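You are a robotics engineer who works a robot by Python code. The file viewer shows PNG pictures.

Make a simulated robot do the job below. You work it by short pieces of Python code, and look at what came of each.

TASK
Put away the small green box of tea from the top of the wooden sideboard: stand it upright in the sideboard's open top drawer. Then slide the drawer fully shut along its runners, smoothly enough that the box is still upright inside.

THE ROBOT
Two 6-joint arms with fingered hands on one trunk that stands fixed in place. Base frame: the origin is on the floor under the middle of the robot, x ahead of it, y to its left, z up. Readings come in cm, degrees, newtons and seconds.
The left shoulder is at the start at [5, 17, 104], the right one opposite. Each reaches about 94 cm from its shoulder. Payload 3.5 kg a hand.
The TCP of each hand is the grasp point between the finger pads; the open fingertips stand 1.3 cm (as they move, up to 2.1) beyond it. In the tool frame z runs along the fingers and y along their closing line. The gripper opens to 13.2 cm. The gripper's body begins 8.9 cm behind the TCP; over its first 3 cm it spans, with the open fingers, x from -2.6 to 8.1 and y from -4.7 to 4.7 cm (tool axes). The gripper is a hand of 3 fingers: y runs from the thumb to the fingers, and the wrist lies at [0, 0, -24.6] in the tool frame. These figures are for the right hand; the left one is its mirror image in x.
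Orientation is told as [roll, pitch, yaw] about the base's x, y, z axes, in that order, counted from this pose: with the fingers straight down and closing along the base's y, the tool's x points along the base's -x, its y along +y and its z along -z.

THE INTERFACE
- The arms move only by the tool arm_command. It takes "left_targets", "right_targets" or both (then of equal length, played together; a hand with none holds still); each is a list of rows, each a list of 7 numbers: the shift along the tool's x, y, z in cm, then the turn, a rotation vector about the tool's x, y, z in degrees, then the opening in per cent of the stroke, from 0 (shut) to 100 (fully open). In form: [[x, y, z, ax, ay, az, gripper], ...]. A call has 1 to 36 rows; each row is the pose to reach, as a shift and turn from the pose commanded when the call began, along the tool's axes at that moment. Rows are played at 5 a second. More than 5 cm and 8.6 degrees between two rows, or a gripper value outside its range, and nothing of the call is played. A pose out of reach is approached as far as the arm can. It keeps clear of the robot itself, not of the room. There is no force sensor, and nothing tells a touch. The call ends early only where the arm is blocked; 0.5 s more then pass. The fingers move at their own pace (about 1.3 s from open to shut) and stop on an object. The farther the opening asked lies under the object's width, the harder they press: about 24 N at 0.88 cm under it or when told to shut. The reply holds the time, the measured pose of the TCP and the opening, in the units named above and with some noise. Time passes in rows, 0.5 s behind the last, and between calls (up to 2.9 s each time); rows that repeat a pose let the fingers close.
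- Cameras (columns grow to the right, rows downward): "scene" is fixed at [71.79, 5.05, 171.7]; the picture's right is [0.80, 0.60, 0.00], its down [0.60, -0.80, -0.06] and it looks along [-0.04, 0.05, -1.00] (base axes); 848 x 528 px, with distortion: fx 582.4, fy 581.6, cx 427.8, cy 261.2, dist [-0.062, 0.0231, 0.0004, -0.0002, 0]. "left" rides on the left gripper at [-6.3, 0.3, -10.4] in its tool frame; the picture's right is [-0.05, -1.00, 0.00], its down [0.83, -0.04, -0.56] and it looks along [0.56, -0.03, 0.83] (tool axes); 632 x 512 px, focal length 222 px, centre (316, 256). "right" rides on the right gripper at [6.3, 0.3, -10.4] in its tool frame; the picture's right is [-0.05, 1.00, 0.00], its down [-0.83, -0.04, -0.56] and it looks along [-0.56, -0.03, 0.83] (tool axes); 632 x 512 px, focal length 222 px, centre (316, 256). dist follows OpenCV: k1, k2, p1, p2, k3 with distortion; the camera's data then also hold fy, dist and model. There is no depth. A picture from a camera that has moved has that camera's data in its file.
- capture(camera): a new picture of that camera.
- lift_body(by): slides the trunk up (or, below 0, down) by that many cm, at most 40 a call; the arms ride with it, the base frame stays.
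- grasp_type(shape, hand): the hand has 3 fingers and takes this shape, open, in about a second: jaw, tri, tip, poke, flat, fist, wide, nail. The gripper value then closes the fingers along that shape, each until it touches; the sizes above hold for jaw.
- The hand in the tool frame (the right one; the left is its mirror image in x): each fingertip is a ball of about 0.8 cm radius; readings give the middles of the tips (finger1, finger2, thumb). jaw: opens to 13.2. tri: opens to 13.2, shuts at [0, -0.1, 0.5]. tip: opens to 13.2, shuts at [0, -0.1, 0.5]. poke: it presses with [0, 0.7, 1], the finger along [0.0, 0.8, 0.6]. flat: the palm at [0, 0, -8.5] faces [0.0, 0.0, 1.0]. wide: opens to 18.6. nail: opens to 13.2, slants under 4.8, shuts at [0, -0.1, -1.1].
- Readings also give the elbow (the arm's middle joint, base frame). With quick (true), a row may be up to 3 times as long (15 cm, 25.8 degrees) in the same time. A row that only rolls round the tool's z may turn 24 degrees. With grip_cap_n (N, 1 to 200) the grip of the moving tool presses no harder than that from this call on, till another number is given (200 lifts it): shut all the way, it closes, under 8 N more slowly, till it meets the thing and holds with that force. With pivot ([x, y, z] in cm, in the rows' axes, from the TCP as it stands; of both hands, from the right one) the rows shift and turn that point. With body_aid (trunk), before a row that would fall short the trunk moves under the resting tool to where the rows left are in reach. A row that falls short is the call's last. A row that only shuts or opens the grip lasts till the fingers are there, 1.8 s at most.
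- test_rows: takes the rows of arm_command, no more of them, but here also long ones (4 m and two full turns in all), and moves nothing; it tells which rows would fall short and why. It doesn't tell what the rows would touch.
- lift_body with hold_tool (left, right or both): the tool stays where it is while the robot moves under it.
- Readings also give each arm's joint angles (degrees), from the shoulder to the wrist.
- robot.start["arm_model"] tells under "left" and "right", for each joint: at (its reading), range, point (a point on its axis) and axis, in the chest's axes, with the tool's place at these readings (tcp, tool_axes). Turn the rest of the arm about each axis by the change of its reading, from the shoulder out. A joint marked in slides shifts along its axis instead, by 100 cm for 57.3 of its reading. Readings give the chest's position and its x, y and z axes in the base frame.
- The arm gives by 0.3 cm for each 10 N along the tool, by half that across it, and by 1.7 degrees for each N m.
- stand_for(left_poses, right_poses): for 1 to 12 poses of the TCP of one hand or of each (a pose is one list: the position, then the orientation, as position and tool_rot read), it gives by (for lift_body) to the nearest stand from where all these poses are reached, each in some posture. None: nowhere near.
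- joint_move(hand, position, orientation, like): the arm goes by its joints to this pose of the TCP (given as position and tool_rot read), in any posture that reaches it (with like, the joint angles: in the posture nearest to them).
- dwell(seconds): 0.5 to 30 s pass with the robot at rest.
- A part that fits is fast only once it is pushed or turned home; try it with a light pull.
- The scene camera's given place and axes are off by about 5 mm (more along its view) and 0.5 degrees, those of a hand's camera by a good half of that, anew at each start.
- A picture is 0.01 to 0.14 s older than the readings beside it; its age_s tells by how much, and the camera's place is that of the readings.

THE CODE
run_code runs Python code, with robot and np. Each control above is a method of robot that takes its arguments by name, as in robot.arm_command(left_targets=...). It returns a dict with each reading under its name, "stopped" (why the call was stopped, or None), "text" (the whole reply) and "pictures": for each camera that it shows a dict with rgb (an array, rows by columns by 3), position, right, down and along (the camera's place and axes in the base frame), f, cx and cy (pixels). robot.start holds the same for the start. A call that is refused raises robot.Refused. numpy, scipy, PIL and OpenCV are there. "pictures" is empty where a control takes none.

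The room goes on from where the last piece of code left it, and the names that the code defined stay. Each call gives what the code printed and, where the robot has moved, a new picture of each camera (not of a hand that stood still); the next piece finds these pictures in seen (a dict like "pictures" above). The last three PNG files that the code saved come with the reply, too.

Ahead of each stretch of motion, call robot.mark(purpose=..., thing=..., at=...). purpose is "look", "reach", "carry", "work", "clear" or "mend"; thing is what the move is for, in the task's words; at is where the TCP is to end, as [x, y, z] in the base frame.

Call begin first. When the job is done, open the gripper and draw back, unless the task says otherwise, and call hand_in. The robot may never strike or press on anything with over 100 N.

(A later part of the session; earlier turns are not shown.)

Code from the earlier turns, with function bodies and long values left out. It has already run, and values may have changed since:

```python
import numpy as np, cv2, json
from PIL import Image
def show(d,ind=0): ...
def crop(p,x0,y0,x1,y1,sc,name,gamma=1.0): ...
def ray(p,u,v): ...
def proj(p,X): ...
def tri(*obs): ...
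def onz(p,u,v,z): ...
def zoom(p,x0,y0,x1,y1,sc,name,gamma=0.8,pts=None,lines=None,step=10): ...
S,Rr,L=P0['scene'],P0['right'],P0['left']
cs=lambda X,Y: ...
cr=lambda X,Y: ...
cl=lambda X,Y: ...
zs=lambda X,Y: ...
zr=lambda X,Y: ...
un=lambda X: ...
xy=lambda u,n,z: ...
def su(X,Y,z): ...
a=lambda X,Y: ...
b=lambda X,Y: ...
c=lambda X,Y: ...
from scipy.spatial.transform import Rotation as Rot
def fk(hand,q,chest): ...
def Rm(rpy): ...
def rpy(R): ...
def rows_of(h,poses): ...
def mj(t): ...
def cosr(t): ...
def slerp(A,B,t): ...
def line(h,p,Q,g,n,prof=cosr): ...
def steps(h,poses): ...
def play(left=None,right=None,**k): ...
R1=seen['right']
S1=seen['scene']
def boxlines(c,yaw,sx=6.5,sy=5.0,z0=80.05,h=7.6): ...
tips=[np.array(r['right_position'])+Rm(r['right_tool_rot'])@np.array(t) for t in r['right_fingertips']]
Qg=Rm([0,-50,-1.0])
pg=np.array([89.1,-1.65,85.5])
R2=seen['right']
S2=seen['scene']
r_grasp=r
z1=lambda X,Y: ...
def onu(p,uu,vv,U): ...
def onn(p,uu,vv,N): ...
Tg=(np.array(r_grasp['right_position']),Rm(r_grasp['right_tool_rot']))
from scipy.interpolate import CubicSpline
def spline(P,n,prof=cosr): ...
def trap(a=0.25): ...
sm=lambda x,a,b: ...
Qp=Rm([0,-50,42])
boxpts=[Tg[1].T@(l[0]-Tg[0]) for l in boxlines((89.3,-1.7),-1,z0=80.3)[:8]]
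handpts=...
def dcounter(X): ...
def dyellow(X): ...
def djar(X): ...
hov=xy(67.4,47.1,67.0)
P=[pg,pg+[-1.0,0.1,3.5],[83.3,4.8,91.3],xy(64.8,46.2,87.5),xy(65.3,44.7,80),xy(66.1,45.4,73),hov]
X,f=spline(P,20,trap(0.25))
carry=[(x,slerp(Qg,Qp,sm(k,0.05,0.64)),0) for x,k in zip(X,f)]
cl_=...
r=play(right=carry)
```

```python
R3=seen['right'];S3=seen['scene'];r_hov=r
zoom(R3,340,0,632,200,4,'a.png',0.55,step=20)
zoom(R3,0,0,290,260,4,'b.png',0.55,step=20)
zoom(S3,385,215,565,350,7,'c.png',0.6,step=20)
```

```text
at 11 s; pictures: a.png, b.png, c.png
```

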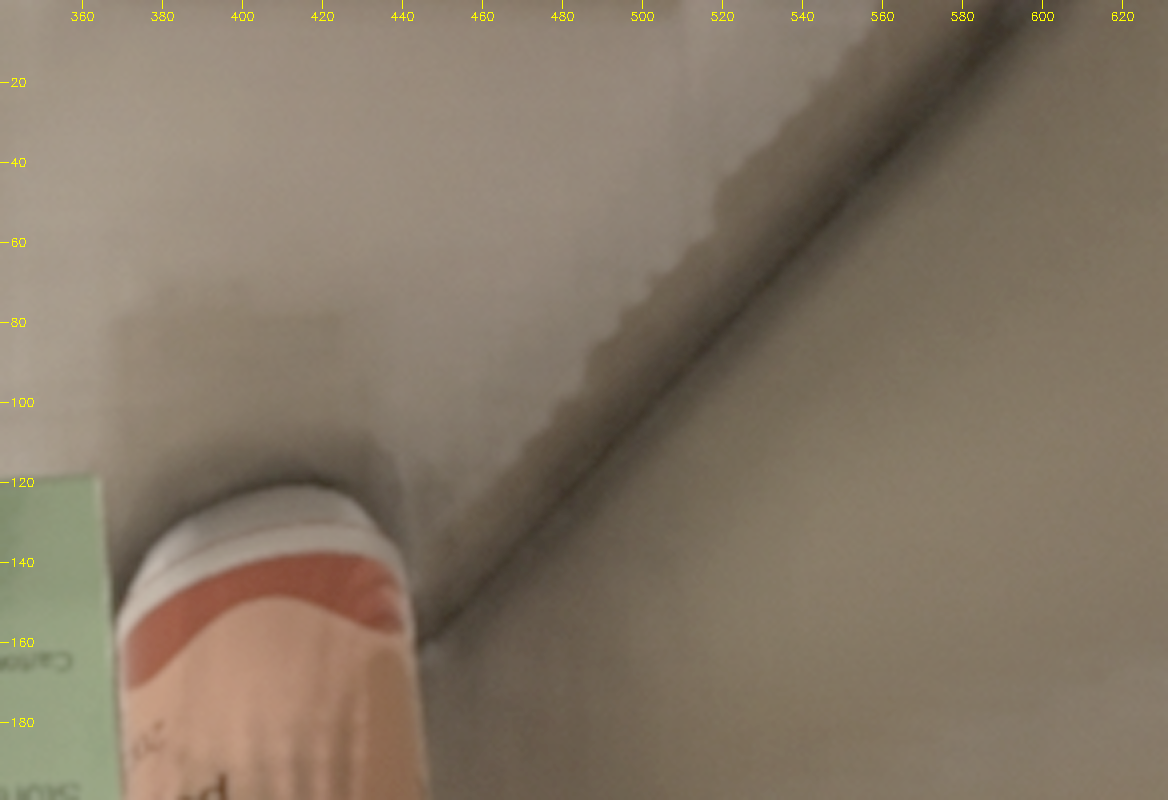

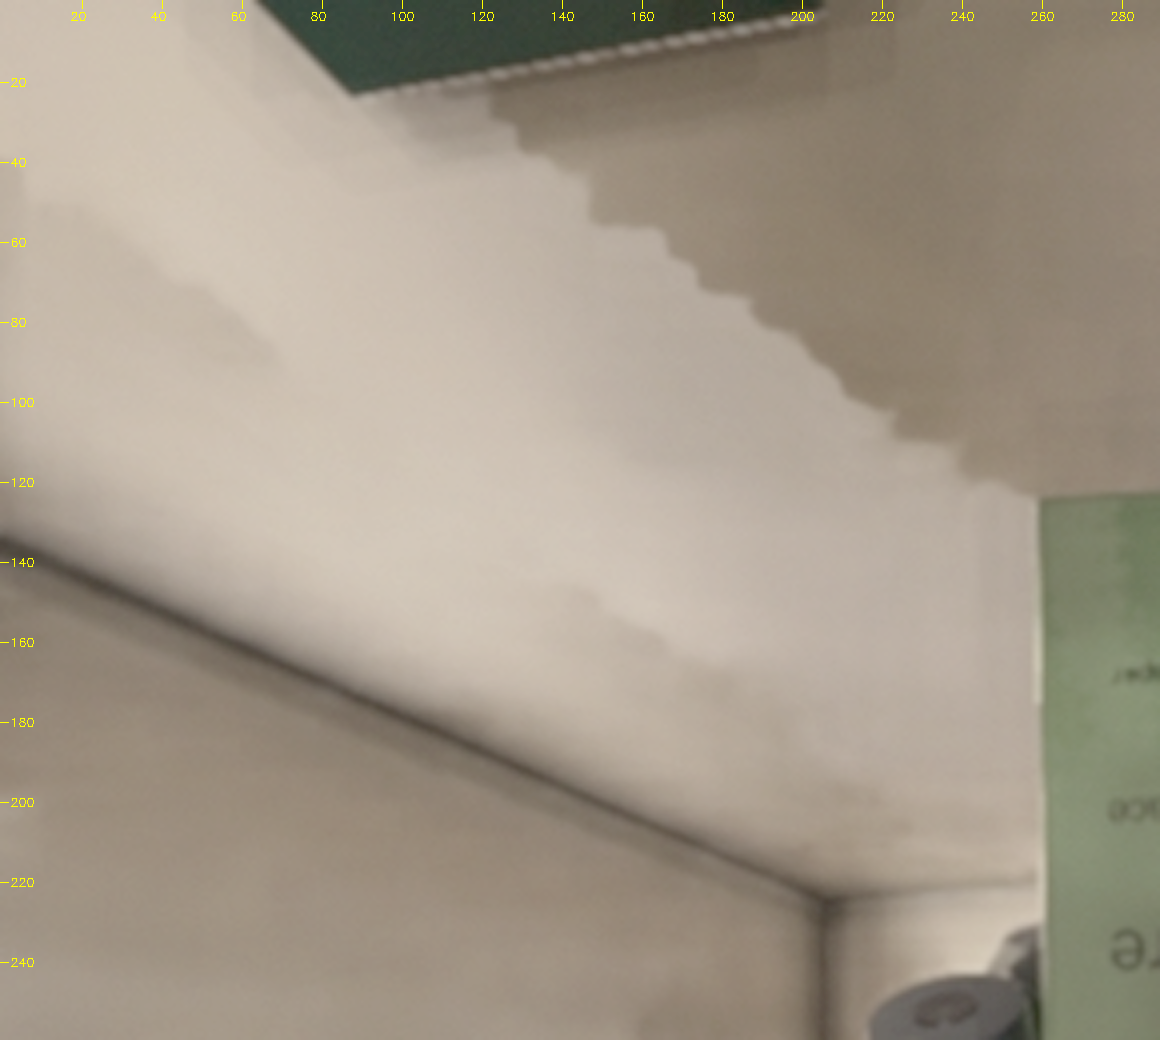

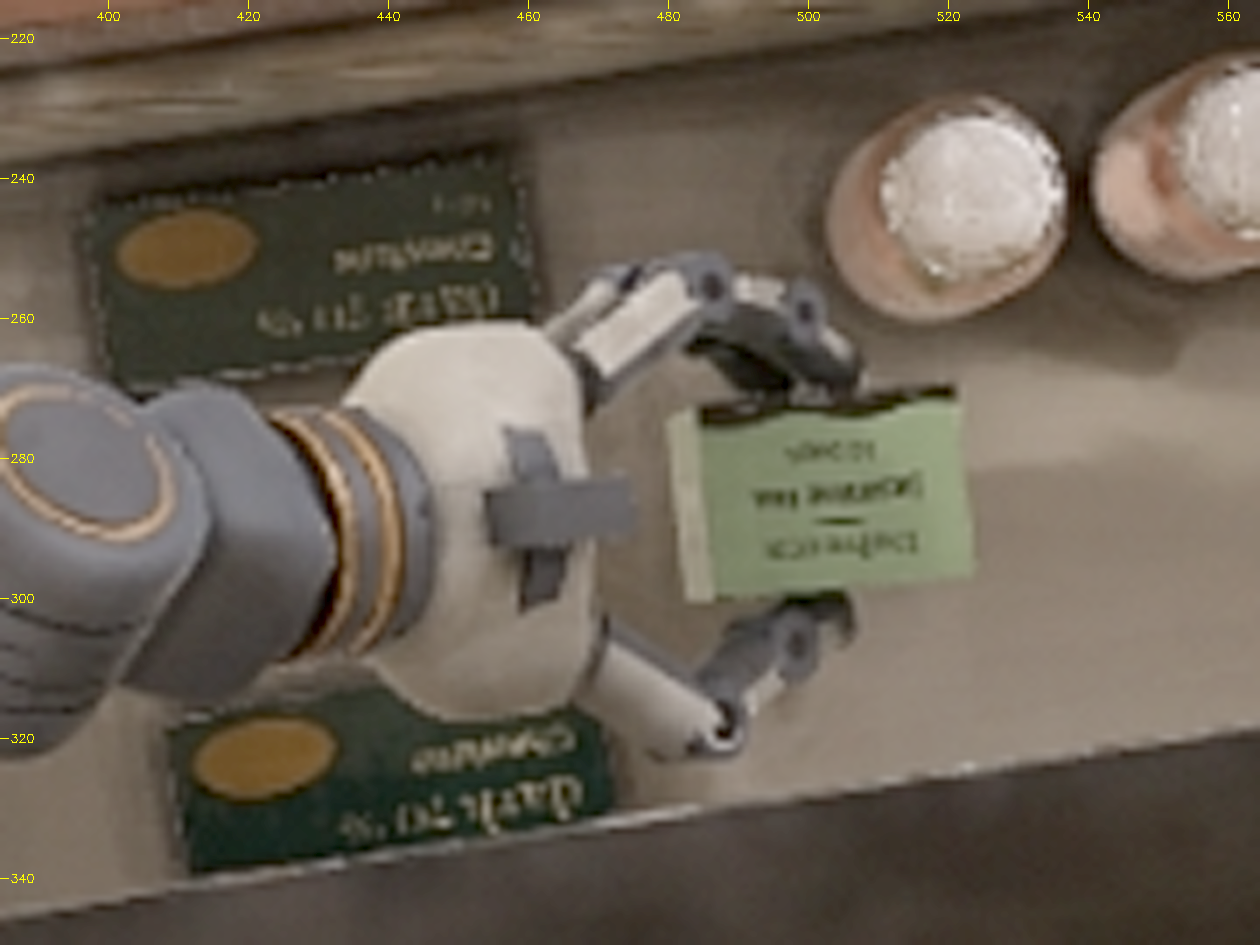

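```python
from scipy.optimize import least_squares
def adj(p,e):
    R=np.array([p['right'],p['down'],p['along']],float).T
    q=dict(p);q['position']=np.array(p['position'])+R@e[:3]
    R=R@Rot.from_rotvec(np.radians(e[3:])).as_matrix()
    q['right'],q['down'],q['along']=R.T;return q
camid={}
def cid(p): return camid[id(p)]
for p in (S,S1,S2,S3): camid[id(p)]=0
for p in (Rr,R1,R2,R3): camid[id(p)]=1
camid[id(L)]=2
Z=lambda p,x0,y0,sc:(lambda X,Y:(p,x0+(X+.5)/sc-.5,y0+(Y+.5)/sc-.5))
zr5=Z(Rr,220,150,5);s3=Z(S3,385,215,7);s2=Z(S2,330,280,6);r2z=Z(R2,230,100,5);r3a=Z(R3,340,0,4);r3b=Z(R3,0,0,4);r1c=Z(R1,380,0,4);s1=Z(S1,350,290,6)
par=dict(psi=45,zf=58.3,zc=80.3,ne=53.6,ue=98,u0=42.4,u1=93.4,nf=34.5,nb=70,zch=59,fo=32,fi=33.6,fu0=38.4,fu1=98,fz=76.7,
 bx=89.3,by=-1.8,bw=-1,sx=6.5,sy=4.9,sz=7.6,gx=89.3,gy=-1.7,gw=-1,c3u0=50.5,c3u1=62,c3n0=50,c3n1=55.3,d3u=52.6,d3n=52,d2u=52.6,d2n=45)
Th=(np.array(r_hov['right_position']),Rm(r_hov['right_tool_rot']))
def W(v,u,n,z):
    a=np.radians(v['psi']-45);c0=xy(68,45,0);return c0+Rot.from_euler('z',a).as_matrix()@(xy(u,n,z)-c0)
def BC(v,a,b,k,pre='b'):
    return np.array([v[pre+'x'],v[pre+'y'],v['zc']])+Rot.from_euler('z',v[pre+'w'],degrees=True).as_matrix()@np.array([a*v['sx']/2,b*v['sy']/2,k*v['sz']])
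def HC(v,a,b,k): return Th[0]+Th[1]@Tg[1].T@(BC(v,a,b,k,'g')-Tg[0])
PT=[]  # (function, observations)
PT+=[(lambda v:BC(v,-1,-1,0),[zs(88,484),zr(146,173),z1(141,116)]),(lambda v:BC(v,-1,1,0),[zs(245,277),zr(398,173),z1(566,98)]),
 (lambda v:BC(v,-1,-1,1),[zs(115,560),zr(208,515),z1(158,758)]),(lambda v:BC(v,-1,1,1),[zs(284,334),zr(495,510),z1(606,730)]),
 (lambda v:BC(v,1,-1,1),[zs(408,787),zr(190,725),z1(222,884)]),(lambda v:BC(v,1,1,1),[zs(578,565)]),
 (lambda v:BC(v,-1,-1,0,'g'),[r2z(142,123),s2(818,720)]),(lambda v:BC(v,-1,1,0,'g'),[r2z(678,90),s2(933,572)]),(lambda v:BC(v,-1,-1,1,'g'),[r2z(158,968),s2(838,775)]),(lambda v:BC(v,-1,1,1,'g'),[r2z(732,937)]),(lambda v:BC(v,1,-1,1,'g'),[s2(1056,949)]),
 (lambda v:HC(v,1,-1,1),[s3(975,577)]),(lambda v:HC(v,1,1,1),[s3(957,385)]),(lambda v:HC(v,-1,-1,1),[s3(714,602)]),(lambda v:HC(v,-1,1,0),[s3(667,412),r3a(100,475)]),(lambda v:HC(v,-1,-1,0),[r3b(1038,498)]),
 (lambda v:W(v,v['c3u1'],v['c3n1'],v['zch']),[r3b(351,96),zr5(780,508)]),(lambda v:W(v,v['c3u1'],v['c3n0'],v['zch']),[r3b(824,14),zr5(848,452),s2(832,166),cl(560,65)]),
 (lambda v:W(v,v['c3u0'],v['c3n0'],v['zch']),[zr5(705,312),s3(165,728),cl(645,252)]),(lambda v:W(v,v['c3u0'],v['c3n1'],v['zch']),[zr5(635,380),cl(722,183)]),
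 (lambda v:W(v,v['d3u'],v['d3n'],v['zch']),[s3(264,758),zr5(716,370),cl(650,197)]),(lambda v:W(v,v['d2u'],v['d2n'],v['zch']),[cs(351,442),zr5(821,271),cl(547,288)]),
 (lambda v:W(v,v['fu0'],v['fo'],v['fz']),[cs(51,238),cr(432,55),cl(580,660)]),(lambda v:W(v,v['fu0'],v['fi'],v['fz']),[cs(53,264),cr(398,93),cl(601,646)]),
 (lambda v:W(v,v['fu1'],v['fo'],v['fz']),[cs(1114,83),cr(852,684)]),(lambda v:W(v,v['fu1'],v['fi'],v['fz']),[cs(1118,110),cr(830,692)]),
 (lambda v:W(v,v['ue'],v['ne'],v['zc']),[cs(1216,476),r1c(524,774),(R2,568,214)]),
 (lambda v:W(v,v['u0'],v['nf'],v['zf']),[cs(175,310)]),(lambda v:W(v,v['u1'],v['nf'],v['zf']),[cs(945,197)]),(lambda v:W(v,v['u1'],v['nb'],v['zf']),[r3b(826,898)]),
 (lambda v:tips[1],[s1(803,388)]),(lambda v:tips[2],[s1(490,743)])]
LN=[(lambda v:(W(v,60,v['nf'],v['zf']),W(v,90,v['nf'],v['zf'])),[r3a(450,620),r3a(700,357),r3a(900,136),s3(640,70),s3(200,142)]),
 (lambda v:(W(v,v['u1'],40,v['zf']),W(v,v['u1'],60,v['zf'])),[r1c(330,313),r1c(720,85),r3b(1030,880),cs(993,495),zr5(1020,803)]),
 (lambda v:(W(v,70,v['nb'],v['zf']),W(v,90,v['nb'],v['zf'])),[r3b(10,545),r3b(400,715)]),
 (lambda v:(W(v,v['u0'],40,v['zf']),W(v,v['u0'],60,v['zf'])),[cl(965,130),cl(530,470),cs(215,615)]),
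 (lambda v:(W(v,40,v['ne'],v['zc']),W(v,90,v['ne'],v['zc'])),[(S,0,402),s3(660,816),s3(1250,734),r1c(95,0),r1c(320,420)])]
def fit():
    keys=list(par)
    def res(x):
        v=dict(zip(keys,x[18:]));E=x[:18].reshape(3,6)
        o=list((E/np.array([[.5,.5,.8,.5,.5,.5],[.3]*6,[.3]*6])).ravel())
        for fn,obs in PT:
            X=fn(v)
            for p,u,w in obs: o+=list((proj(adj(p,E[cid(p)]),X)-[u,w])/(0.8 if cid(p)==0 else 1.2))
        for fn,obs in LN:
            A,B=fn(v)
            for p,u,w in obs:
                c,d=ray(adj(p,E[cid(p)]),u,w);nn=np.cross(A-c,B-c);nn/=np.linalg.norm(nn);o.append(nn@d*p['f']/1.0)
        return np.array(o)
    sol=least_squares(res,np.r_[np.zeros(18),[par[k] for k in keys]],loss='soft_l1')
    sd=np.sqrt(np.diag(np.linalg.pinv(sol.jac.T@sol.jac)))
    print('rms',np.sqrt(np.mean(sol.fun**2)),np.abs(sol.fun).max());print(sol.x[:18].reshape(3,6))
    print(', '.join('%s %.2f(%.2f)'%(k,a,b) for k,a,b in zip(keys,sol.x[18:],sd[18:])))
    return dict(zip(keys,sol.x[18:])),sol.x[:18].reshape(3,6)
V,E=fit()
print([un(HC(V,a,b,0)) for a in(-1,1) for b in(-1,1)])
```

```text
rms 0.7757256781567504 4.42671423075557
[[ 0.22 -0.13  0.54 -0.31 -0.    0.23]
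 [-0.08 -0.09 -0.29 -0.2   0.08  0.03]
 [-0.06  0.11  0.07 -0.15 -0.41  0.02]]
psi 44.93(0.15), zf 57.89(0.28), zc 80.15(0.25), ne 53.87(0.11), ue 97.80(0.31), u0 42.44(0.20), u1 93.53(0.28), nf 34.92(0.17), nb 69.33(0.29), zch 58.52(0.36), fo 32.00(0.15), fi 33.53(0.15), fu0 38.40(0.14), fu1 97.61(0.31), fz 76.62(0.33), bx 89.53(0.12), by -1.87(0.10), bw -1.22(0.59), sx 6.57(0.08), sy 4.97(0.06), sz 7.73(0.09), gx 89.60(0.12), gy -1.80(0.10), gw -1.52(0.78), c3u0 50.19(0.16), c3u1 62.17(0.19), c3n0 50.64(0.14), c3n1 55.51(0.23), d3u 52.71(0.17), d3n 52.18(0.18), d2u 52.63(0.17), d2n 45.21(0.17)
[array([64.45, 49.65, 61.65]), array([64.75, 44.69, 61.64]), array([71.01, 50.04, 61.61]), array([71.31, 45.08, 61.61])]
at 11 s; pictures: none, as the robot has not moved
```

```python
pp=hov+np.array([0,0,-3.85])
robot.mark(purpose='carry',thing='small green box of tea',at=[float(v) for v in pp])
ps=line('right',pp,Qp,0,6,prof=lambda t:1-(1-cosr(t))**1.3)
r=play(right=ps)
R4=robot.capture(camera='right')['pictures']['right']
zoom(R4,200,60,470,320,4,'a.png',0.6,step=20)
```

```text
right cmd [80.96 14.35 63.15] [  0. -50.  42.] meas [81.01, 14.21, 63.25] [-0.1, -49.8, 42.2] w 4.47 [-16.7, 69.0, 0.0, 15.5, 42.8, -28.9, -146.1]
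stopped None clock 12.6 chest [0.1, 0.03, 103.9]
at 13 s; pictures: scene, right, a.png
```

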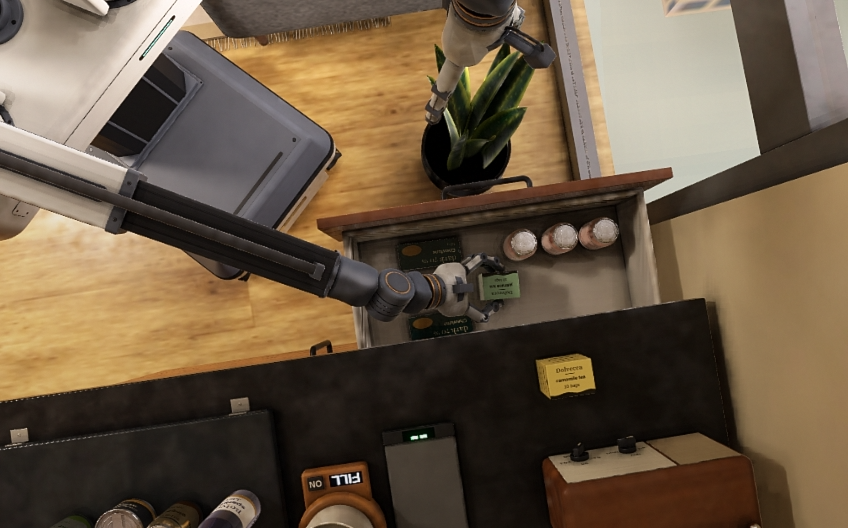

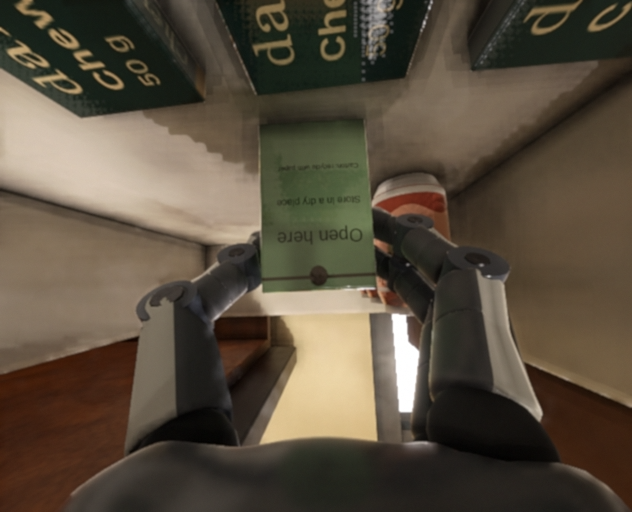

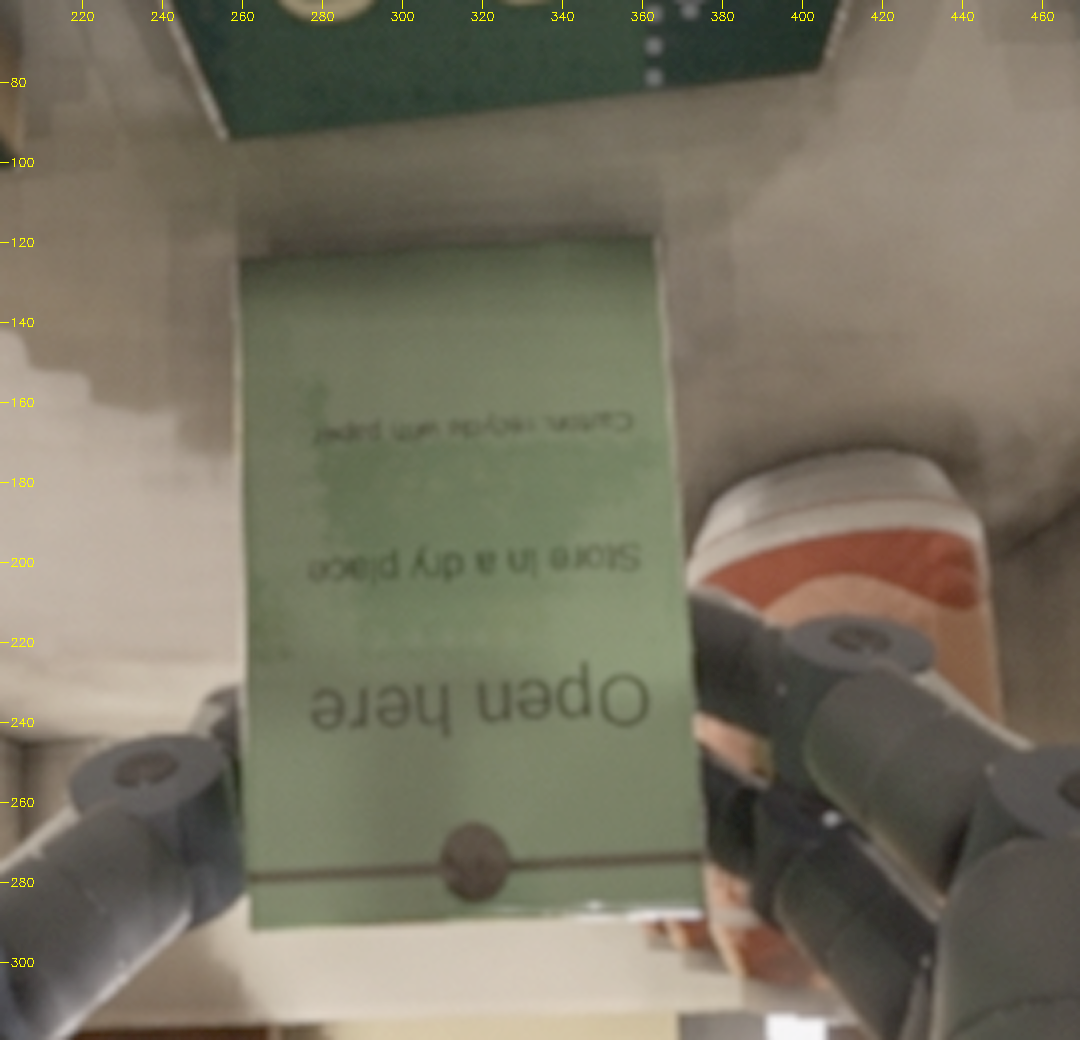

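```python
camid[id(R4)]=1
zoom(R4,0,0,280,280,4,'a.png',0.5,step=20)
zoom(R4,400,0,632,240,4,'b.png',0.5,step=20)
g3=cv2.cvtColor(R3['rgb'],cv2.COLOR_RGB2GRAY).astype(np.float32);g4=cv2.cvtColor(R4['rgb'],cv2.COLOR_RGB2GRAY).astype(np.float32)
print(cv2.phaseCorrelate(g3[155:285,268:366].copy(),g4[155:285,268:366].copy()))
def darkline(g,xs,guess,hw=7):
    out=[]
    gs=cv2.GaussianBlur(g,(0,0),1.0)
    for x in xs:
        y0=int(guess(x));col=gs[y0-hw:y0+hw+1,x];i=int(np.argmin(col[1:-1]))+1
        out.append((x,y0-hw+i+0.5*(col[i-1]-col[i+1])/(col[i-1]-2*col[i]+col[i+1])))
    return out
fl3=darkline(g3,range(460,580,15),lambda x:155+(x-452)*(34-155)/(565-452));fl4=darkline(g4,range(460,620,15),lambda x:197+(x-450)*(68-197)/(632-450),9)
bl3=darkline(g3,range(10,190,20),lambda x:135+x*(224-135)/206);bl4=darkline(g4,range(10,190,20),lambda x:189+x*(245-189)/206)
LN+=[(LN[0][0],[(R3,*q) for q in fl3[::2]]+[(R4,*q) for q in fl4[::2]]),(LN[2][0],[(R3,*q) for q in bl3[::2]]+[(R4,*q) for q in bl4[::2]])]
PT+=[(lambda v:W(v,v['c3u1'],v['c3n1'],v['zch']),[(R4,80,115)]),(lambda v:W(v,v['c3u1'],v['c3n0'],v['zch']),[(R4,200,100.5)])]
V,E=fit()
print('box bottom',HC(V,-1,1,0)[2]-(r_hov['right_position'][2]-r['right_position'][2]))
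```

```text
((0.06230389936577296, 0.5070337884156828), 0.854899336638274)
rms 0.8685884823997546 4.494471684214503
[[ 0.25 -0.16  0.67 -0.34 -0.02  0.23]
 [-0.05  0.01 -0.3  -0.15  0.05  0.04]
 [-0.05  0.11  0.07 -0.15 -0.34  0.03]]
psi 44.92(0.15), zf 58.06(0.24), zc 80.25(0.23), ne 53.87(0.11), ue 97.68(0.29), u0 42.47(0.19), u1 93.40(0.24), nf 35.00(0.14), nb 69.28(0.24), zch 58.63(0.26), fo 32.06(0.14), fi 33.59(0.14), fu0 38.43(0.14), fu1 97.49(0.29), fz 76.70(0.30), bx 89.49(0.11), by -1.86(0.09), bw -1.23(0.59), sx 6.55(0.08), sy 4.96(0.06), sz 7.72(0.09), gx 89.57(0.11), gy -1.80(0.09), gw -1.64(0.76), c3u0 50.19(0.16), c3u1 62.11(0.15), c3n0 50.68(0.14), c3n1 55.64(0.18), d3u 52.70(0.16), d3n 52.21(0.17), d2u 52.62(0.16), d2n 45.25(0.16)
box bottom 57.954372561503746
at 13 s; pictures: a.png, b.png
```

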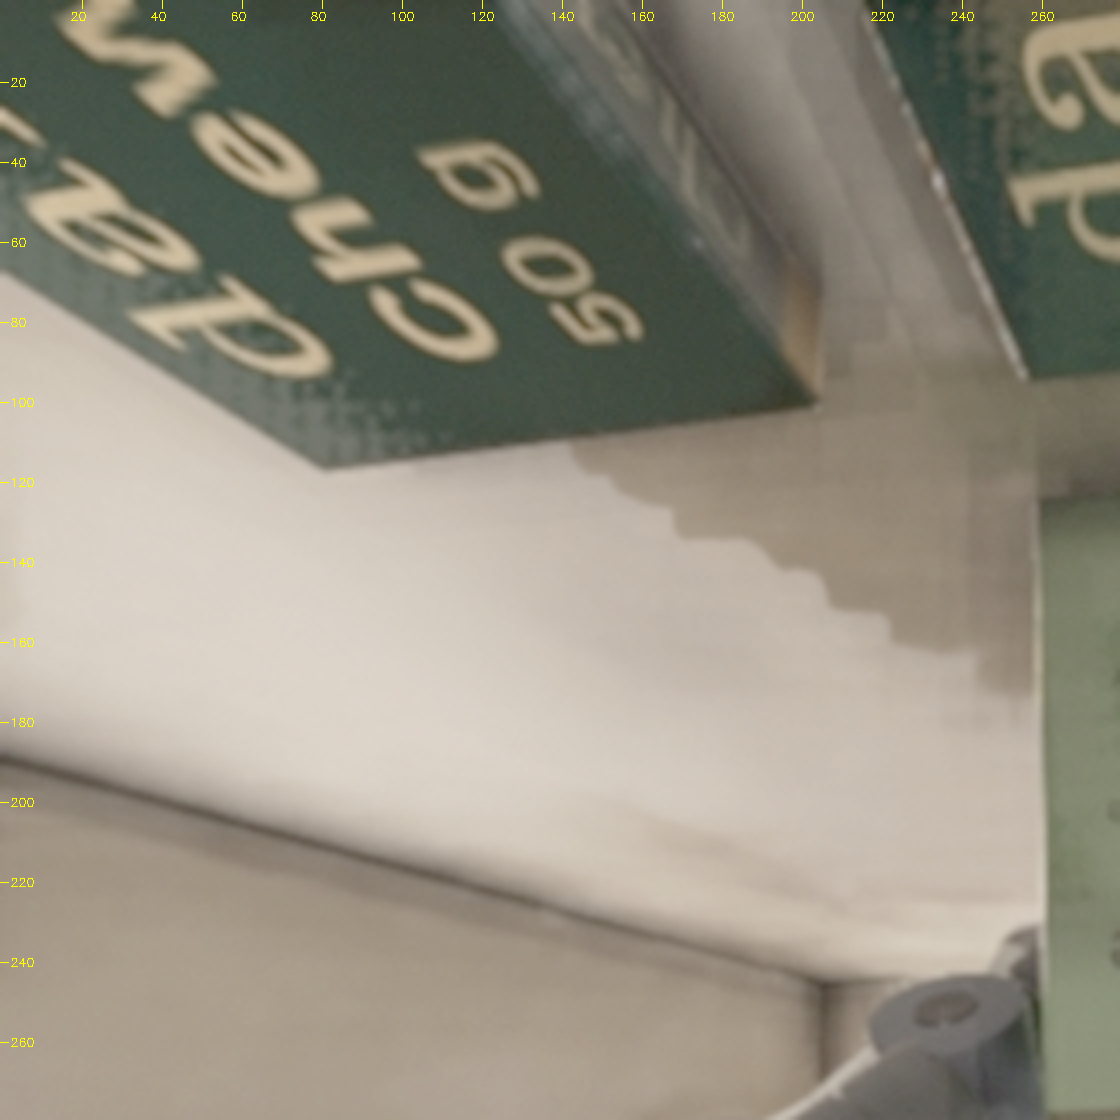

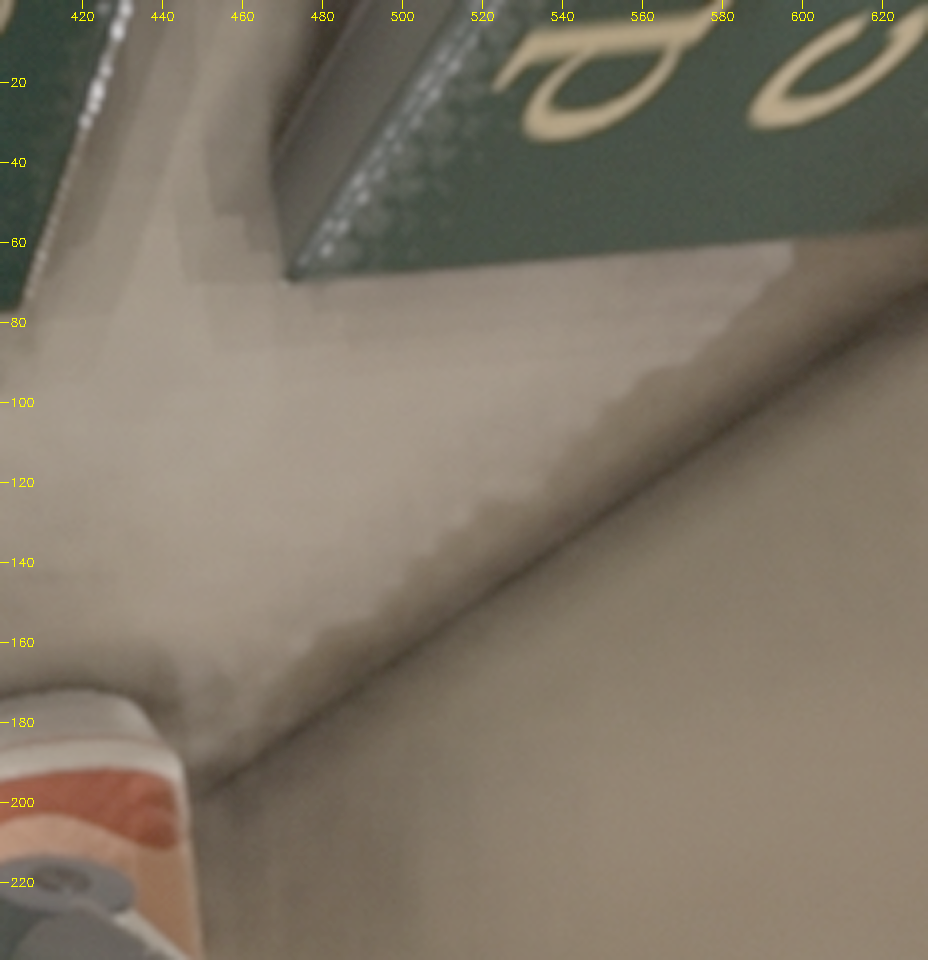

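```python
park=xy(48,45.5,95)
robot.mark(purpose='clear',thing='small green box of tea',at=[float(v) for v in park])
X,f=spline([pp,xy(64.6,47.0,67.5),xy(61.5,45.2,73),xy(57.5,44.6,81),park],15,trap(0.3))
ps=[(pp,Qp,54)]+[(x,Qp,54) for x in X]
print(steps('right',ps))
hp=[np.array(v) for v in [(0,-7,-4.3),(1,-7,-4.3),(-1,-7,-4.3),(0,-5.2,0.5),(1.2,7,-4.5),(-1.2,7,-4.5),(1.2,5.2,.5),(-1.2,5.2,1),(8.1,0,-9),(8.1,0,-12),(2,-4.7,-10),(0,-4.7,-24.6),(4.5,0,-24.6)]]
for p,Q,g in ps: print(un(p),'%.1f %.1f'%(min(dcounter(p+Q@b) for b in hp),min(djar(p+Q@b) for b in hp)))
t=robot.test_rows(right_targets=rows_of('right',ps))['text'];print(t)
assert 'every row is in reach' in t and min(dcounter(p+Q@b) for p,Q,g in ps for b in hp)>1.2
r=play(right=ps)
```

```text
(np.float64(3.5905237822556693), np.float64(2.5543926359535782e-15))
[67.4  47.1  63.15] 2.5 1.9
[67.32 47.11 63.27] 2.5 2.0
[66.82 47.17 64.03] 2.4 2.4
[65.68 47.2  65.79] 2.7 3.5
[64.03 46.76 68.43] 4.6 4.9
[62.34 45.7  71.39] 2.5 7.3
[60.77 44.89 74.51] 1.6 10.4
[59.23 44.59 77.74] 1.9 13.7
[57.55 44.6  80.91] 3.2 17.2
[55.69 44.72 83.98] 4.8 20.8
[53.71 44.89 86.97] 7.1 24.3
[51.67 45.1  89.89] 9.7 27.9
[49.85 45.3  92.45] 12.1 31.0
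[48.62 45.43 94.14] 13.8 33.1
[48.08 45.49 94.88] 14.5 34.0
[48.  45.5 95. ] 14.6 34.2
every row is in reach
right fingertips at the last pose, as now bent (base frame): [[63.8, 3.6, 93.8], [64.9, 4.7, 95.7], [68.4, -0.5, 94.8]]
right cmd [66.11  1.77 95.  ] [  0. -50.  42.] meas [66.08, 1.66, 95.01] [-0.1, -49.8, 42.2] w 7.02 [-7.3, 98.4, 0.0, 3.4, 30.9, -58.2, -131.7]
stopped None clock 17.8 chest [0.08, 0.02, 103.91]
at 18 s; pictures: scene, right
```

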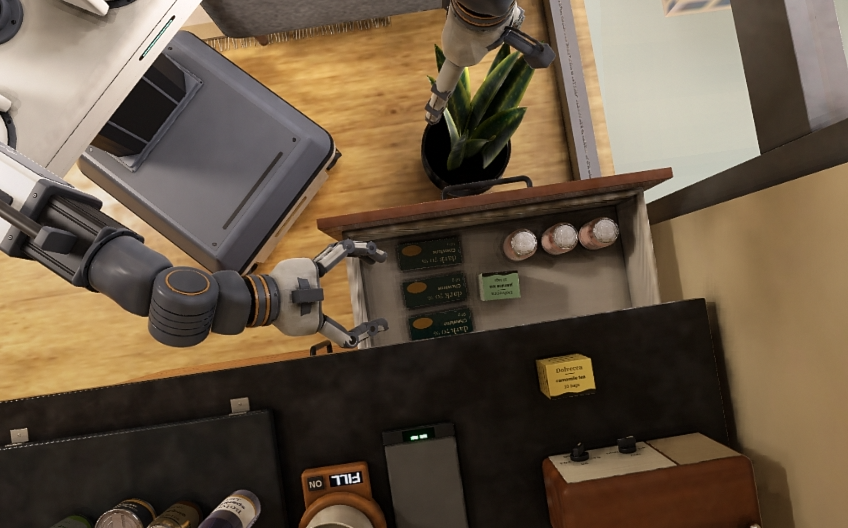

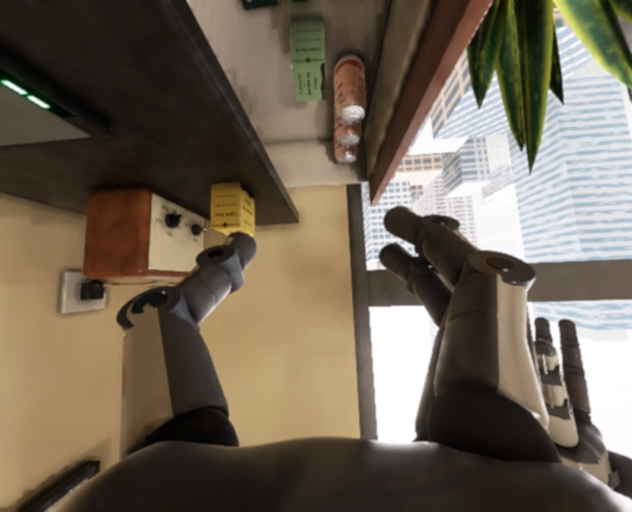

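```python
R5=seen['right'];S5=seen['scene'];camid[id(R5)]=1;camid[id(S5)]=0
zoom(R5,440,0,632,190,5,'a.png',0.7,step=20)
zoom(L,440,60,632,320,4,'b.png',0.6,step=20)
zoom(S,160,320,380,390,6,'c.png',0.6,step=20)
```

```text
at 18 s; pictures: a.png, b.png, c.png
```

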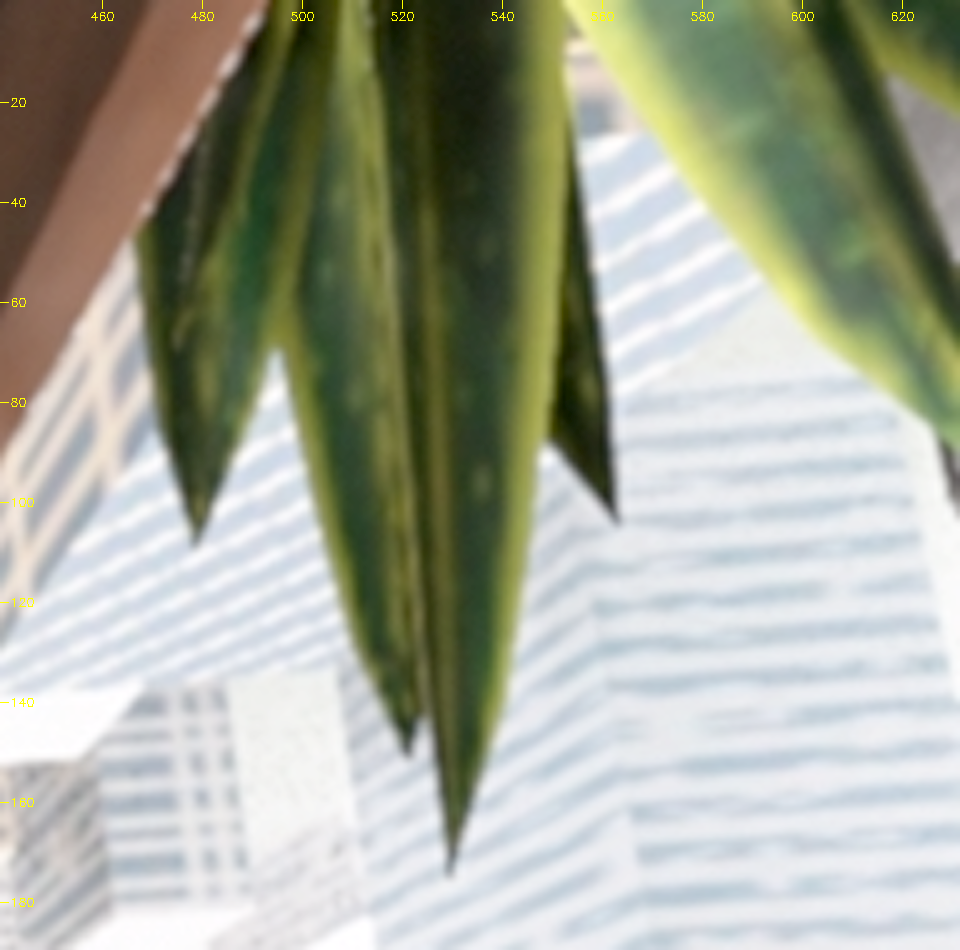

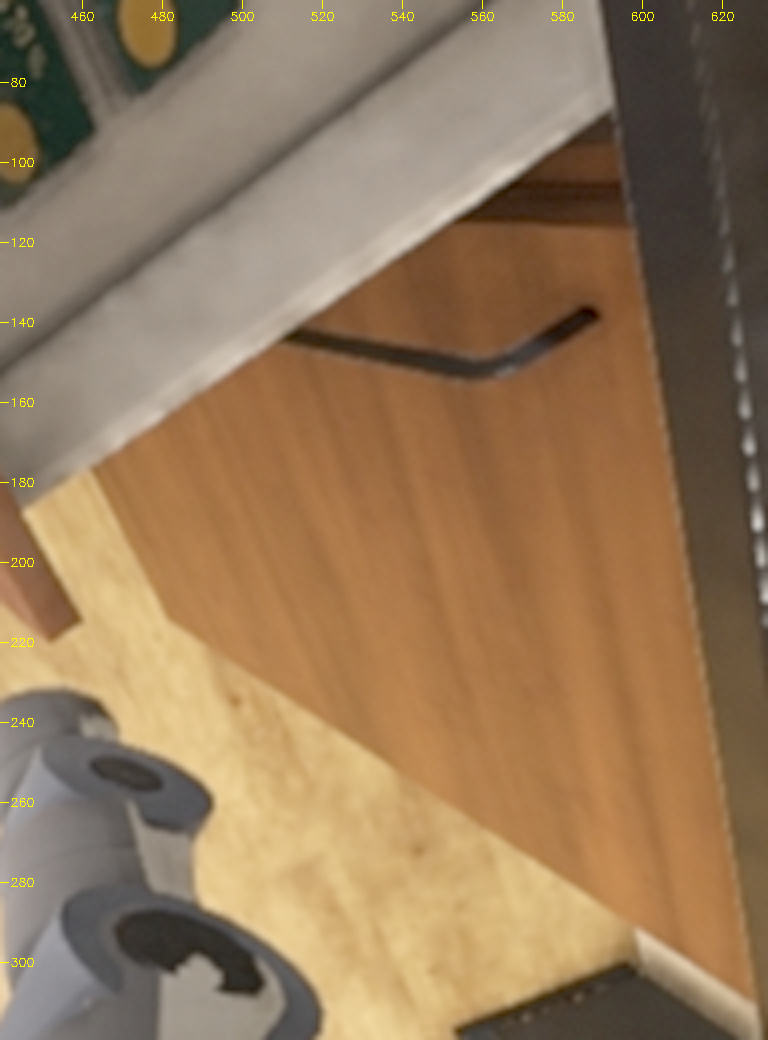

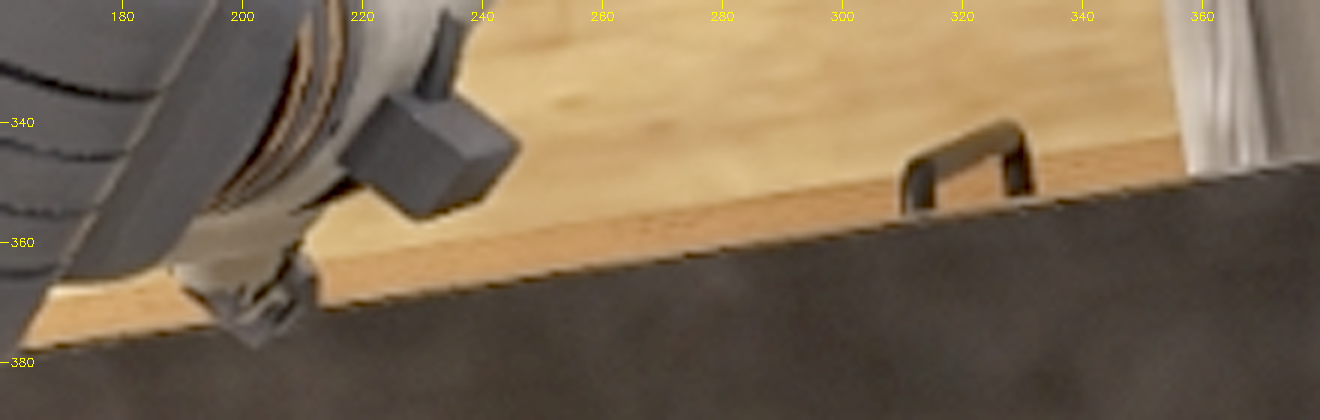

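```python
def A_(o): return (adj(o[0],E[cid(o[0])]),o[1],o[2])
def tri2(*obs):
    X,e=tri(*[A_(o) for o in obs]);return un(X),e
l4=Z(L,440,60,4);s6=Z(S,160,320,6);r5=Z(R5,440,0,5)
print('door handle top bend',tri2(l4(486,371),s6(915,170),zr5(398,215)))
print('door handle low bend',tri2(s6(1012,128),zr5(417,112)))
print('door handle low foot',tri2(s6(1022,197),zr5(378,156)))
print('top foot',[onu(*A_(l4(592,315)),U) for U in(33.5,34,34.5)])
print('door edge',[onu(*A_(l4(*q)),38.2) for q in((455,222),(628,226))],[onu(*A_(zr5(*q)),38.2) for q in((456,70),(440,320))])
def plane(o1,o2):
    c,d1=ray(*A_(o1));_,d2=ray(*A_(o2));nn=np.cross(d1,d2);return nn/np.linalg.norm(nn),c
def isect(P1,P2,k,val):
    A=np.array([un(P1[0]),un(P2[0]),np.eye(3)[k]]);return np.linalg.solve(A,[P1[0]@P1[1],P2[0]@P2[1],val])
print('door vertical edge',isect(plane(l4(455,222),l4(628,226)),plane(zr5(456,70),zr5(440,320)),2,65))
print('door bottom',isect(plane(s6(330,260),s6(1175,135)),plane(l4(95,468),l4(168,620)),0,20))
print('drawer handle',tri2(cs(433,148),cl(295,386)),tri2(cs(684,114),cl(130,145),cr(678,410)))
for nm,o in [('A',(a(635,538),b(463,198),c(823,652),r5(196,546))),('C',(a(713,203),b(80,362),r5(410,757))),('D',(a(600,258),b(228,460),r5(452,878))),('G',(a(530,200),b(245,560),r5(618,522))),('E',(a(175,220),b(563,868))),('F',(a(137,378),b(768,866)))] if callable(a) else []:
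    print(nm,tri2(*o))
```

```text
door handle top bend (array([33.56, 53.28, 70.73]), [0.13, 0.16, 0.28])
door handle low bend (array([33.59, 53.34, 55.34]), [0.22, 0.22])
door handle low foot (array([33.57, 55.79, 56.1 ]), [0.49, 0.49])
top foot [array([33.5 , 56.65, 71.23]), array([34.  , 56.2 , 71.85]), array([34.5 , 55.74, 72.48])]
door edge [array([38.2 , 56.33, 66.19]), array([38.2 , 56.41, 73.68])] [array([38.2 , 57.21, 15.71]), array([38.2 , 56.73, 67.55])]
door vertical edge [38.02 56.51 65.  ]
door bottom [20.   56.89 11.26]
drawer handle (array([60.41, 28.47, 65.93]), [0.13, 0.13]) (array([75.73, 28.49, 65.62]), [0.1, 0.2, 0.23])
A (array([77.92, 15.26, 65.27]), [0.07, 0.09, 0.05, 0.07])
C (array([81.02,  6.05, 72.96]), [0.18, 0.22, 0.07])
D (array([75.18, 10.35, 80.57]), [0.35, 0.37, 0.13])
G (array([75.96,  2.43, 67.42]), [0.4, 0.42, 0.16])
E (array([62.43,  2.5 , 69.37]), [0.04, 0.04])
F (array([59.7 , 11.66, 78.74]), [0.02, 0.02])
at 18 s; pictures: none, as the robot has not moved
```

```python
Qd=Rm([0,-66,-23]);UP,ZP=54.5,66.0
prep=xy(UP,28.0,ZP)
X,f=spline([park,xy(49.6,36,90.5),xy(51.6,28,82),xy(53,25.8,73),prep],17,trap(0.28))
reach=[(x,slerp(Qp,Qd,sm(k,-0.08,0.88) if k<1 else 1.),54*(1-sm(k,0.0,0.7))) for x,k in zip(X,f)]
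print(steps('right',reach))
def dfront(X):
    u,n,z=un(X);return np.linalg.norm([max(38.4-u,0),max(32-n,0),max(z-76.8,0)])
def seg(X,A,B):
    t=np.clip((X-A)@(B-A)/((B-A)@(B-A)),0,1);return np.linalg.norm(X-A-t*(B-A))
pot=xy(70,11,25);LF=[xy(59.7,11.7,78.7),xy(62.4,2.5,69.4),xy(75,10.3,80.6),xy(78,15,65)]
def sph(p,Q,g):
    w=g/100*6.6
    o=[(p+Q@np.array(v),rr) for v,rr in [((0,-.9-w,.4),.8),((1.2,.8+w,.5),.8),((-1.2,.8+w,.5),.8),((0,-4.4-w*.45,-4.3),1),((1.2,4.4+w*.45,-4.3),1),((-1.2,4.4+w*.45,-4.3),1),((0,0,-11),4.8),((6.3,0,-11),2.3),((0,0,-18),4.2),((0,0,-24.6),5)]]
    wr=p-24.6*Q[:,2];sh=np.array([5,-17,103.9]);return o+[(wr+(sh-wr)*t,5.5) for t in(.15,.3,.5)]
lw=np.array([59.9,30.3,128.9]);lsegs=[(np.array([5,17,103.9]),lw,5.5),(lw,lw-[0,0,14],5),(np.array([59.9,22.7,104]),np.array([59.9,25,114]),1.5)]
for p,Q,g in reach:
    sp=sph(p,Q,g)
    print(un(p),rpy(Q),'front %.1f plant %.1f leftarm %.1f'%(min(dfront(c)-rr for c,rr in sp),min(seg(c,pot,l)-rr-1.5 for c,rr in sp for l in LF),min(seg(c,A,B)-rr-r_ for c,rr in sp for A,B,r_ in lsegs)))
endp=xy(UP,55.6,ZP)
print('end counter',min(dcounter(c)-rr for c,rr in sph(endp,Qd,0)))
print(robot.test_rows(right_targets=rows_of('right',reach+[(xy(UP,40,ZP),Qd,0),(endp,Qd,0)]))['text'])
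```

```text
(np.float64(3.2359768344101303), np.float64(8.878002503092235))
[48.02 45.39 94.96] [ -0.26 -50.26  41.02] front 16.1 plant 32.7 leftarm 16.2
[48.12 44.7  94.7 ] [ -0.38 -50.39  40.52] front 15.8 plant 31.9 leftarm 15.7
[48.37 43.09 94.07] [ -0.76 -50.81  38.98] front 15.2 plant 30.2 leftarm 14.6
[48.76 40.64 93.04] [ -1.54 -51.73  35.62] front 14.1 plant 27.7 leftarm 13.1
[49.25 37.83 91.62] [ -2.6  -53.23  30.21] front 12.7 plant 24.9 leftarm 12.0
[49.78 35.14 89.9 ] [ -3.62 -55.14  23.38] front 10.9 plant 21.3 leftarm 11.8
[50.33 32.68 87.87] [ -4.3  -57.3   15.53] front 9.0 plant 17.8 leftarm 11.1
[50.88 30.48 85.56] [ -4.44 -59.55   7.05] front 7.2 plant 14.5 leftarm 9.0
[51.42 28.59 82.99] [ -3.93 -61.66  -1.54] front 5.7 plant 11.5 leftarm 8.3
[51.91 27.1  80.16] [ -2.87 -63.46  -9.6 ] front 4.4 plant 9.0 leftarm 8.2
[52.36 26.12 77.12] [ -1.59 -64.81 -16.36] front 4.3 plant 7.1 leftarm 8.9
[52.84 25.76 73.94] [ -0.51 -65.66 -21.02] front 4.7 plant 5.6 leftarm 9.4
[53.41 26.16 70.84] [ -0.01 -65.99 -22.96] front 4.4 plant 5.4 leftarm 10.4
[53.95 26.99 68.34] [  0. -66. -23.] front 3.5 plant 5.8 leftarm 11.5
[54.32 27.66 66.77] [  0. -66. -23.] front 2.9 plant 6.1 leftarm 12.3
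[54.48 27.95 66.1 ] [  0. -66. -23.] front 2.6 plant 6.2 leftarm 12.6
[54.5 28.  66. ] [  0. -66. -23.] front 2.5 plant 6.2 leftarm 12.6
end counter 4.989532947265853
right hand would fall short: row 6, 7, 8, 9 (row 6: joint 3 at its end (1 is at the shoulder); short by 3.3 cm and 8.0 degrees; another posture of the arm reaches the last pose; with body_aid the robot looks for a place from which the rows are in reach)
right fingertips at the last pose, as now bent (base frame): [[79.4, 3.1, 64.8], [80.3, 2.7, 67.0], [76.4, -5.2, 65.9]]
at 18 s; pictures: scene
```

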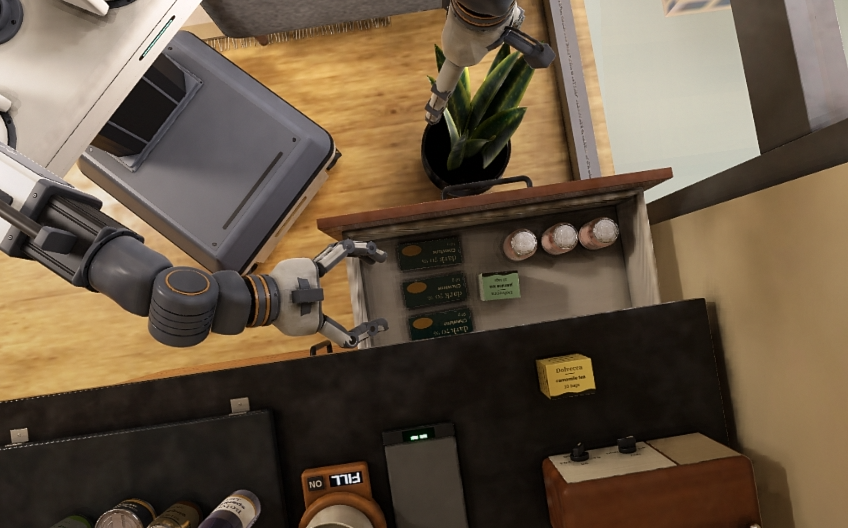

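```python
X,f=spline([park,xy(52,37,90.5),xy(54,28.8,82),xy(54,26.4,73),prep],18,trap(0.28))
tp=trap(0.3)
reach=[(x,Rm([0,-50-16*sm(k,0.35,1.0),42-65*tp(min(1,(i+1)/15))]),54*(1-sm(k,0.0,0.7))) for i,(x,k) in enumerate(zip(X,f))]
print(steps('right',reach))
for p,Q,g in reach:
    sp=sph(p,Q,g)
    print(un(p),rpy(Q),'ext %.1f front %.1f plant %.1f leftarm %.1f'%(np.linalg.norm(p-24.6*Q[:,2]-[5,-17,103.9]),min(dfront(c)-rr for c,rr in sp),min(seg(c,pot,l)-rr-1.5 for c,rr in sp for l in LF),min(seg(c,A,B)-rr-r_ for c,rr in sp for A,B,r_ in lsegs)))
print(robot.test_rows(right_targets=rows_of('right',reach+[(xy(UP,n_,ZP),Qd,0) for n_ in(32,36,40,44,48,52,56)]))['text'])
```

```text
(np.float64(3.0233145851092678), np.float64(6.784142210533377))
[48.04 45.42 94.96] [  0.   -50.    41.75] ext 47.9 front 16.1 plant 32.7 leftarm 16.3
[48.31 44.9  94.73] [ -0.   -50.    40.18] ext 47.5 front 15.9 plant 32.1 leftarm 15.7
[48.95 43.67 94.18] [  0.   -50.    36.55] ext 46.7 front 15.3 plant 30.5 leftarm 14.3
[49.93 41.73 93.26] [  0.   -50.    31.14] ext 45.9 front 14.4 plant 28.3 leftarm 12.4
[51.05 39.35 91.99] [ -0.   -50.    24.98] ext 45.4 front 13.1 plant 25.3 leftarm 10.8
[52.02 36.93 90.45] [ -0.   -50.    18.79] ext 45.6 front 11.6 plant 22.1 leftarm 10.0
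[52.79 34.61 88.67] [  0.  -50.   12.6] ext 46.2 front 9.8 plant 19.0 leftarm 9.3
[53.37 32.43 86.66] [ -0.   -50.49   6.4 ] ext 47.3 front 7.9 plant 16.0 leftarm 9.3
[53.77 30.45 84.41] [  0.   -52.01   0.21] ext 48.7 front 6.2 plant 13.1 leftarm 8.2
[54.   28.76 81.92] [  0.   -54.36  -5.98] ext 50.5 front 4.6 plant 10.4 leftarm 8.0
[54.07 27.47 79.19] [ -0.   -57.2  -12.14] ext 52.9 front 3.5 plant 8.3 leftarm 8.2
[54.02 26.66 76.28] [  0.   -60.16 -17.55] ext 55.4 front 3.8 plant 6.1 leftarm 9.0
[54.   26.39 73.27] [  0.   -62.82 -21.18] ext 57.8 front 4.1 plant 4.9 leftarm 9.6
[54.11 26.72 70.38] [  0.   -64.76 -22.75] ext 59.6 front 3.8 plant 5.2 leftarm 10.6
[54.29 27.31 68.1 ] [ -0.  -65.7 -23. ] ext 60.8 front 3.2 plant 5.7 leftarm 11.6
[54.43 27.77 66.68] [  0.   -65.97 -23.  ] ext 61.5 front 2.8 plant 6.1 leftarm 12.3
[54.49 27.97 66.09] [ -0. -66. -23.] ext 61.8 front 2.6 plant 6.2 leftarm 12.6
[54.5 28.  66. ] [  0. -66. -23.] ext 61.9 front 2.5 plant 6.2 leftarm 12.6
every row is in reach
right fingertips at the last pose, as now bent (base frame): [[79.7, 2.8, 64.8], [80.6, 2.4, 67.0], [76.6, -5.5, 65.9]]
at 18 s; pictures: scene
```

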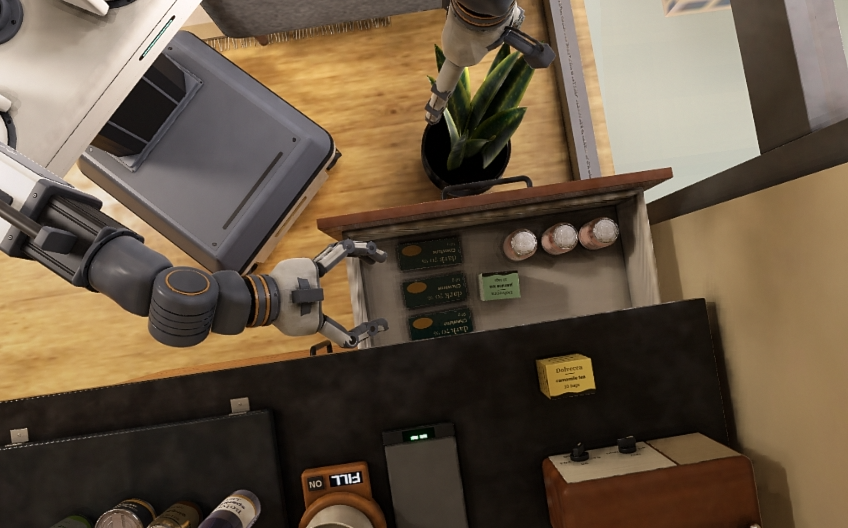

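```python
robot.mark(purpose='reach',thing="front of the sideboard's top drawer",at=[float(v) for v in prep])
r=play(right=reach,grip_cap_n=200)
print(r['right_fingertips'],un(r['right_position']))
L6=robot.capture(camera='left')['pictures']['left']
Image.fromarray(L6['rgb']).save('a.png')
```

```text
right cmd [58.34 18.74 66.  ] [  0. -66. -23.] meas [58.25, 18.64, 66.11] [-0.4, -65.7, -22.8] w 0.01 [-53.9, 63.4, 0.0, 11.3, -72.7, -68.6, 20.4]
stopped None clock 21.8 chest [0.07, 0.06, 103.9]
[[1.18, 0.23, 0.31], [-1.24, 0.2, 0.24], [0.02, -0.14, 0.0]] [54.37 28.01 66.11]
at 22 s; pictures: scene, right, a.png
```

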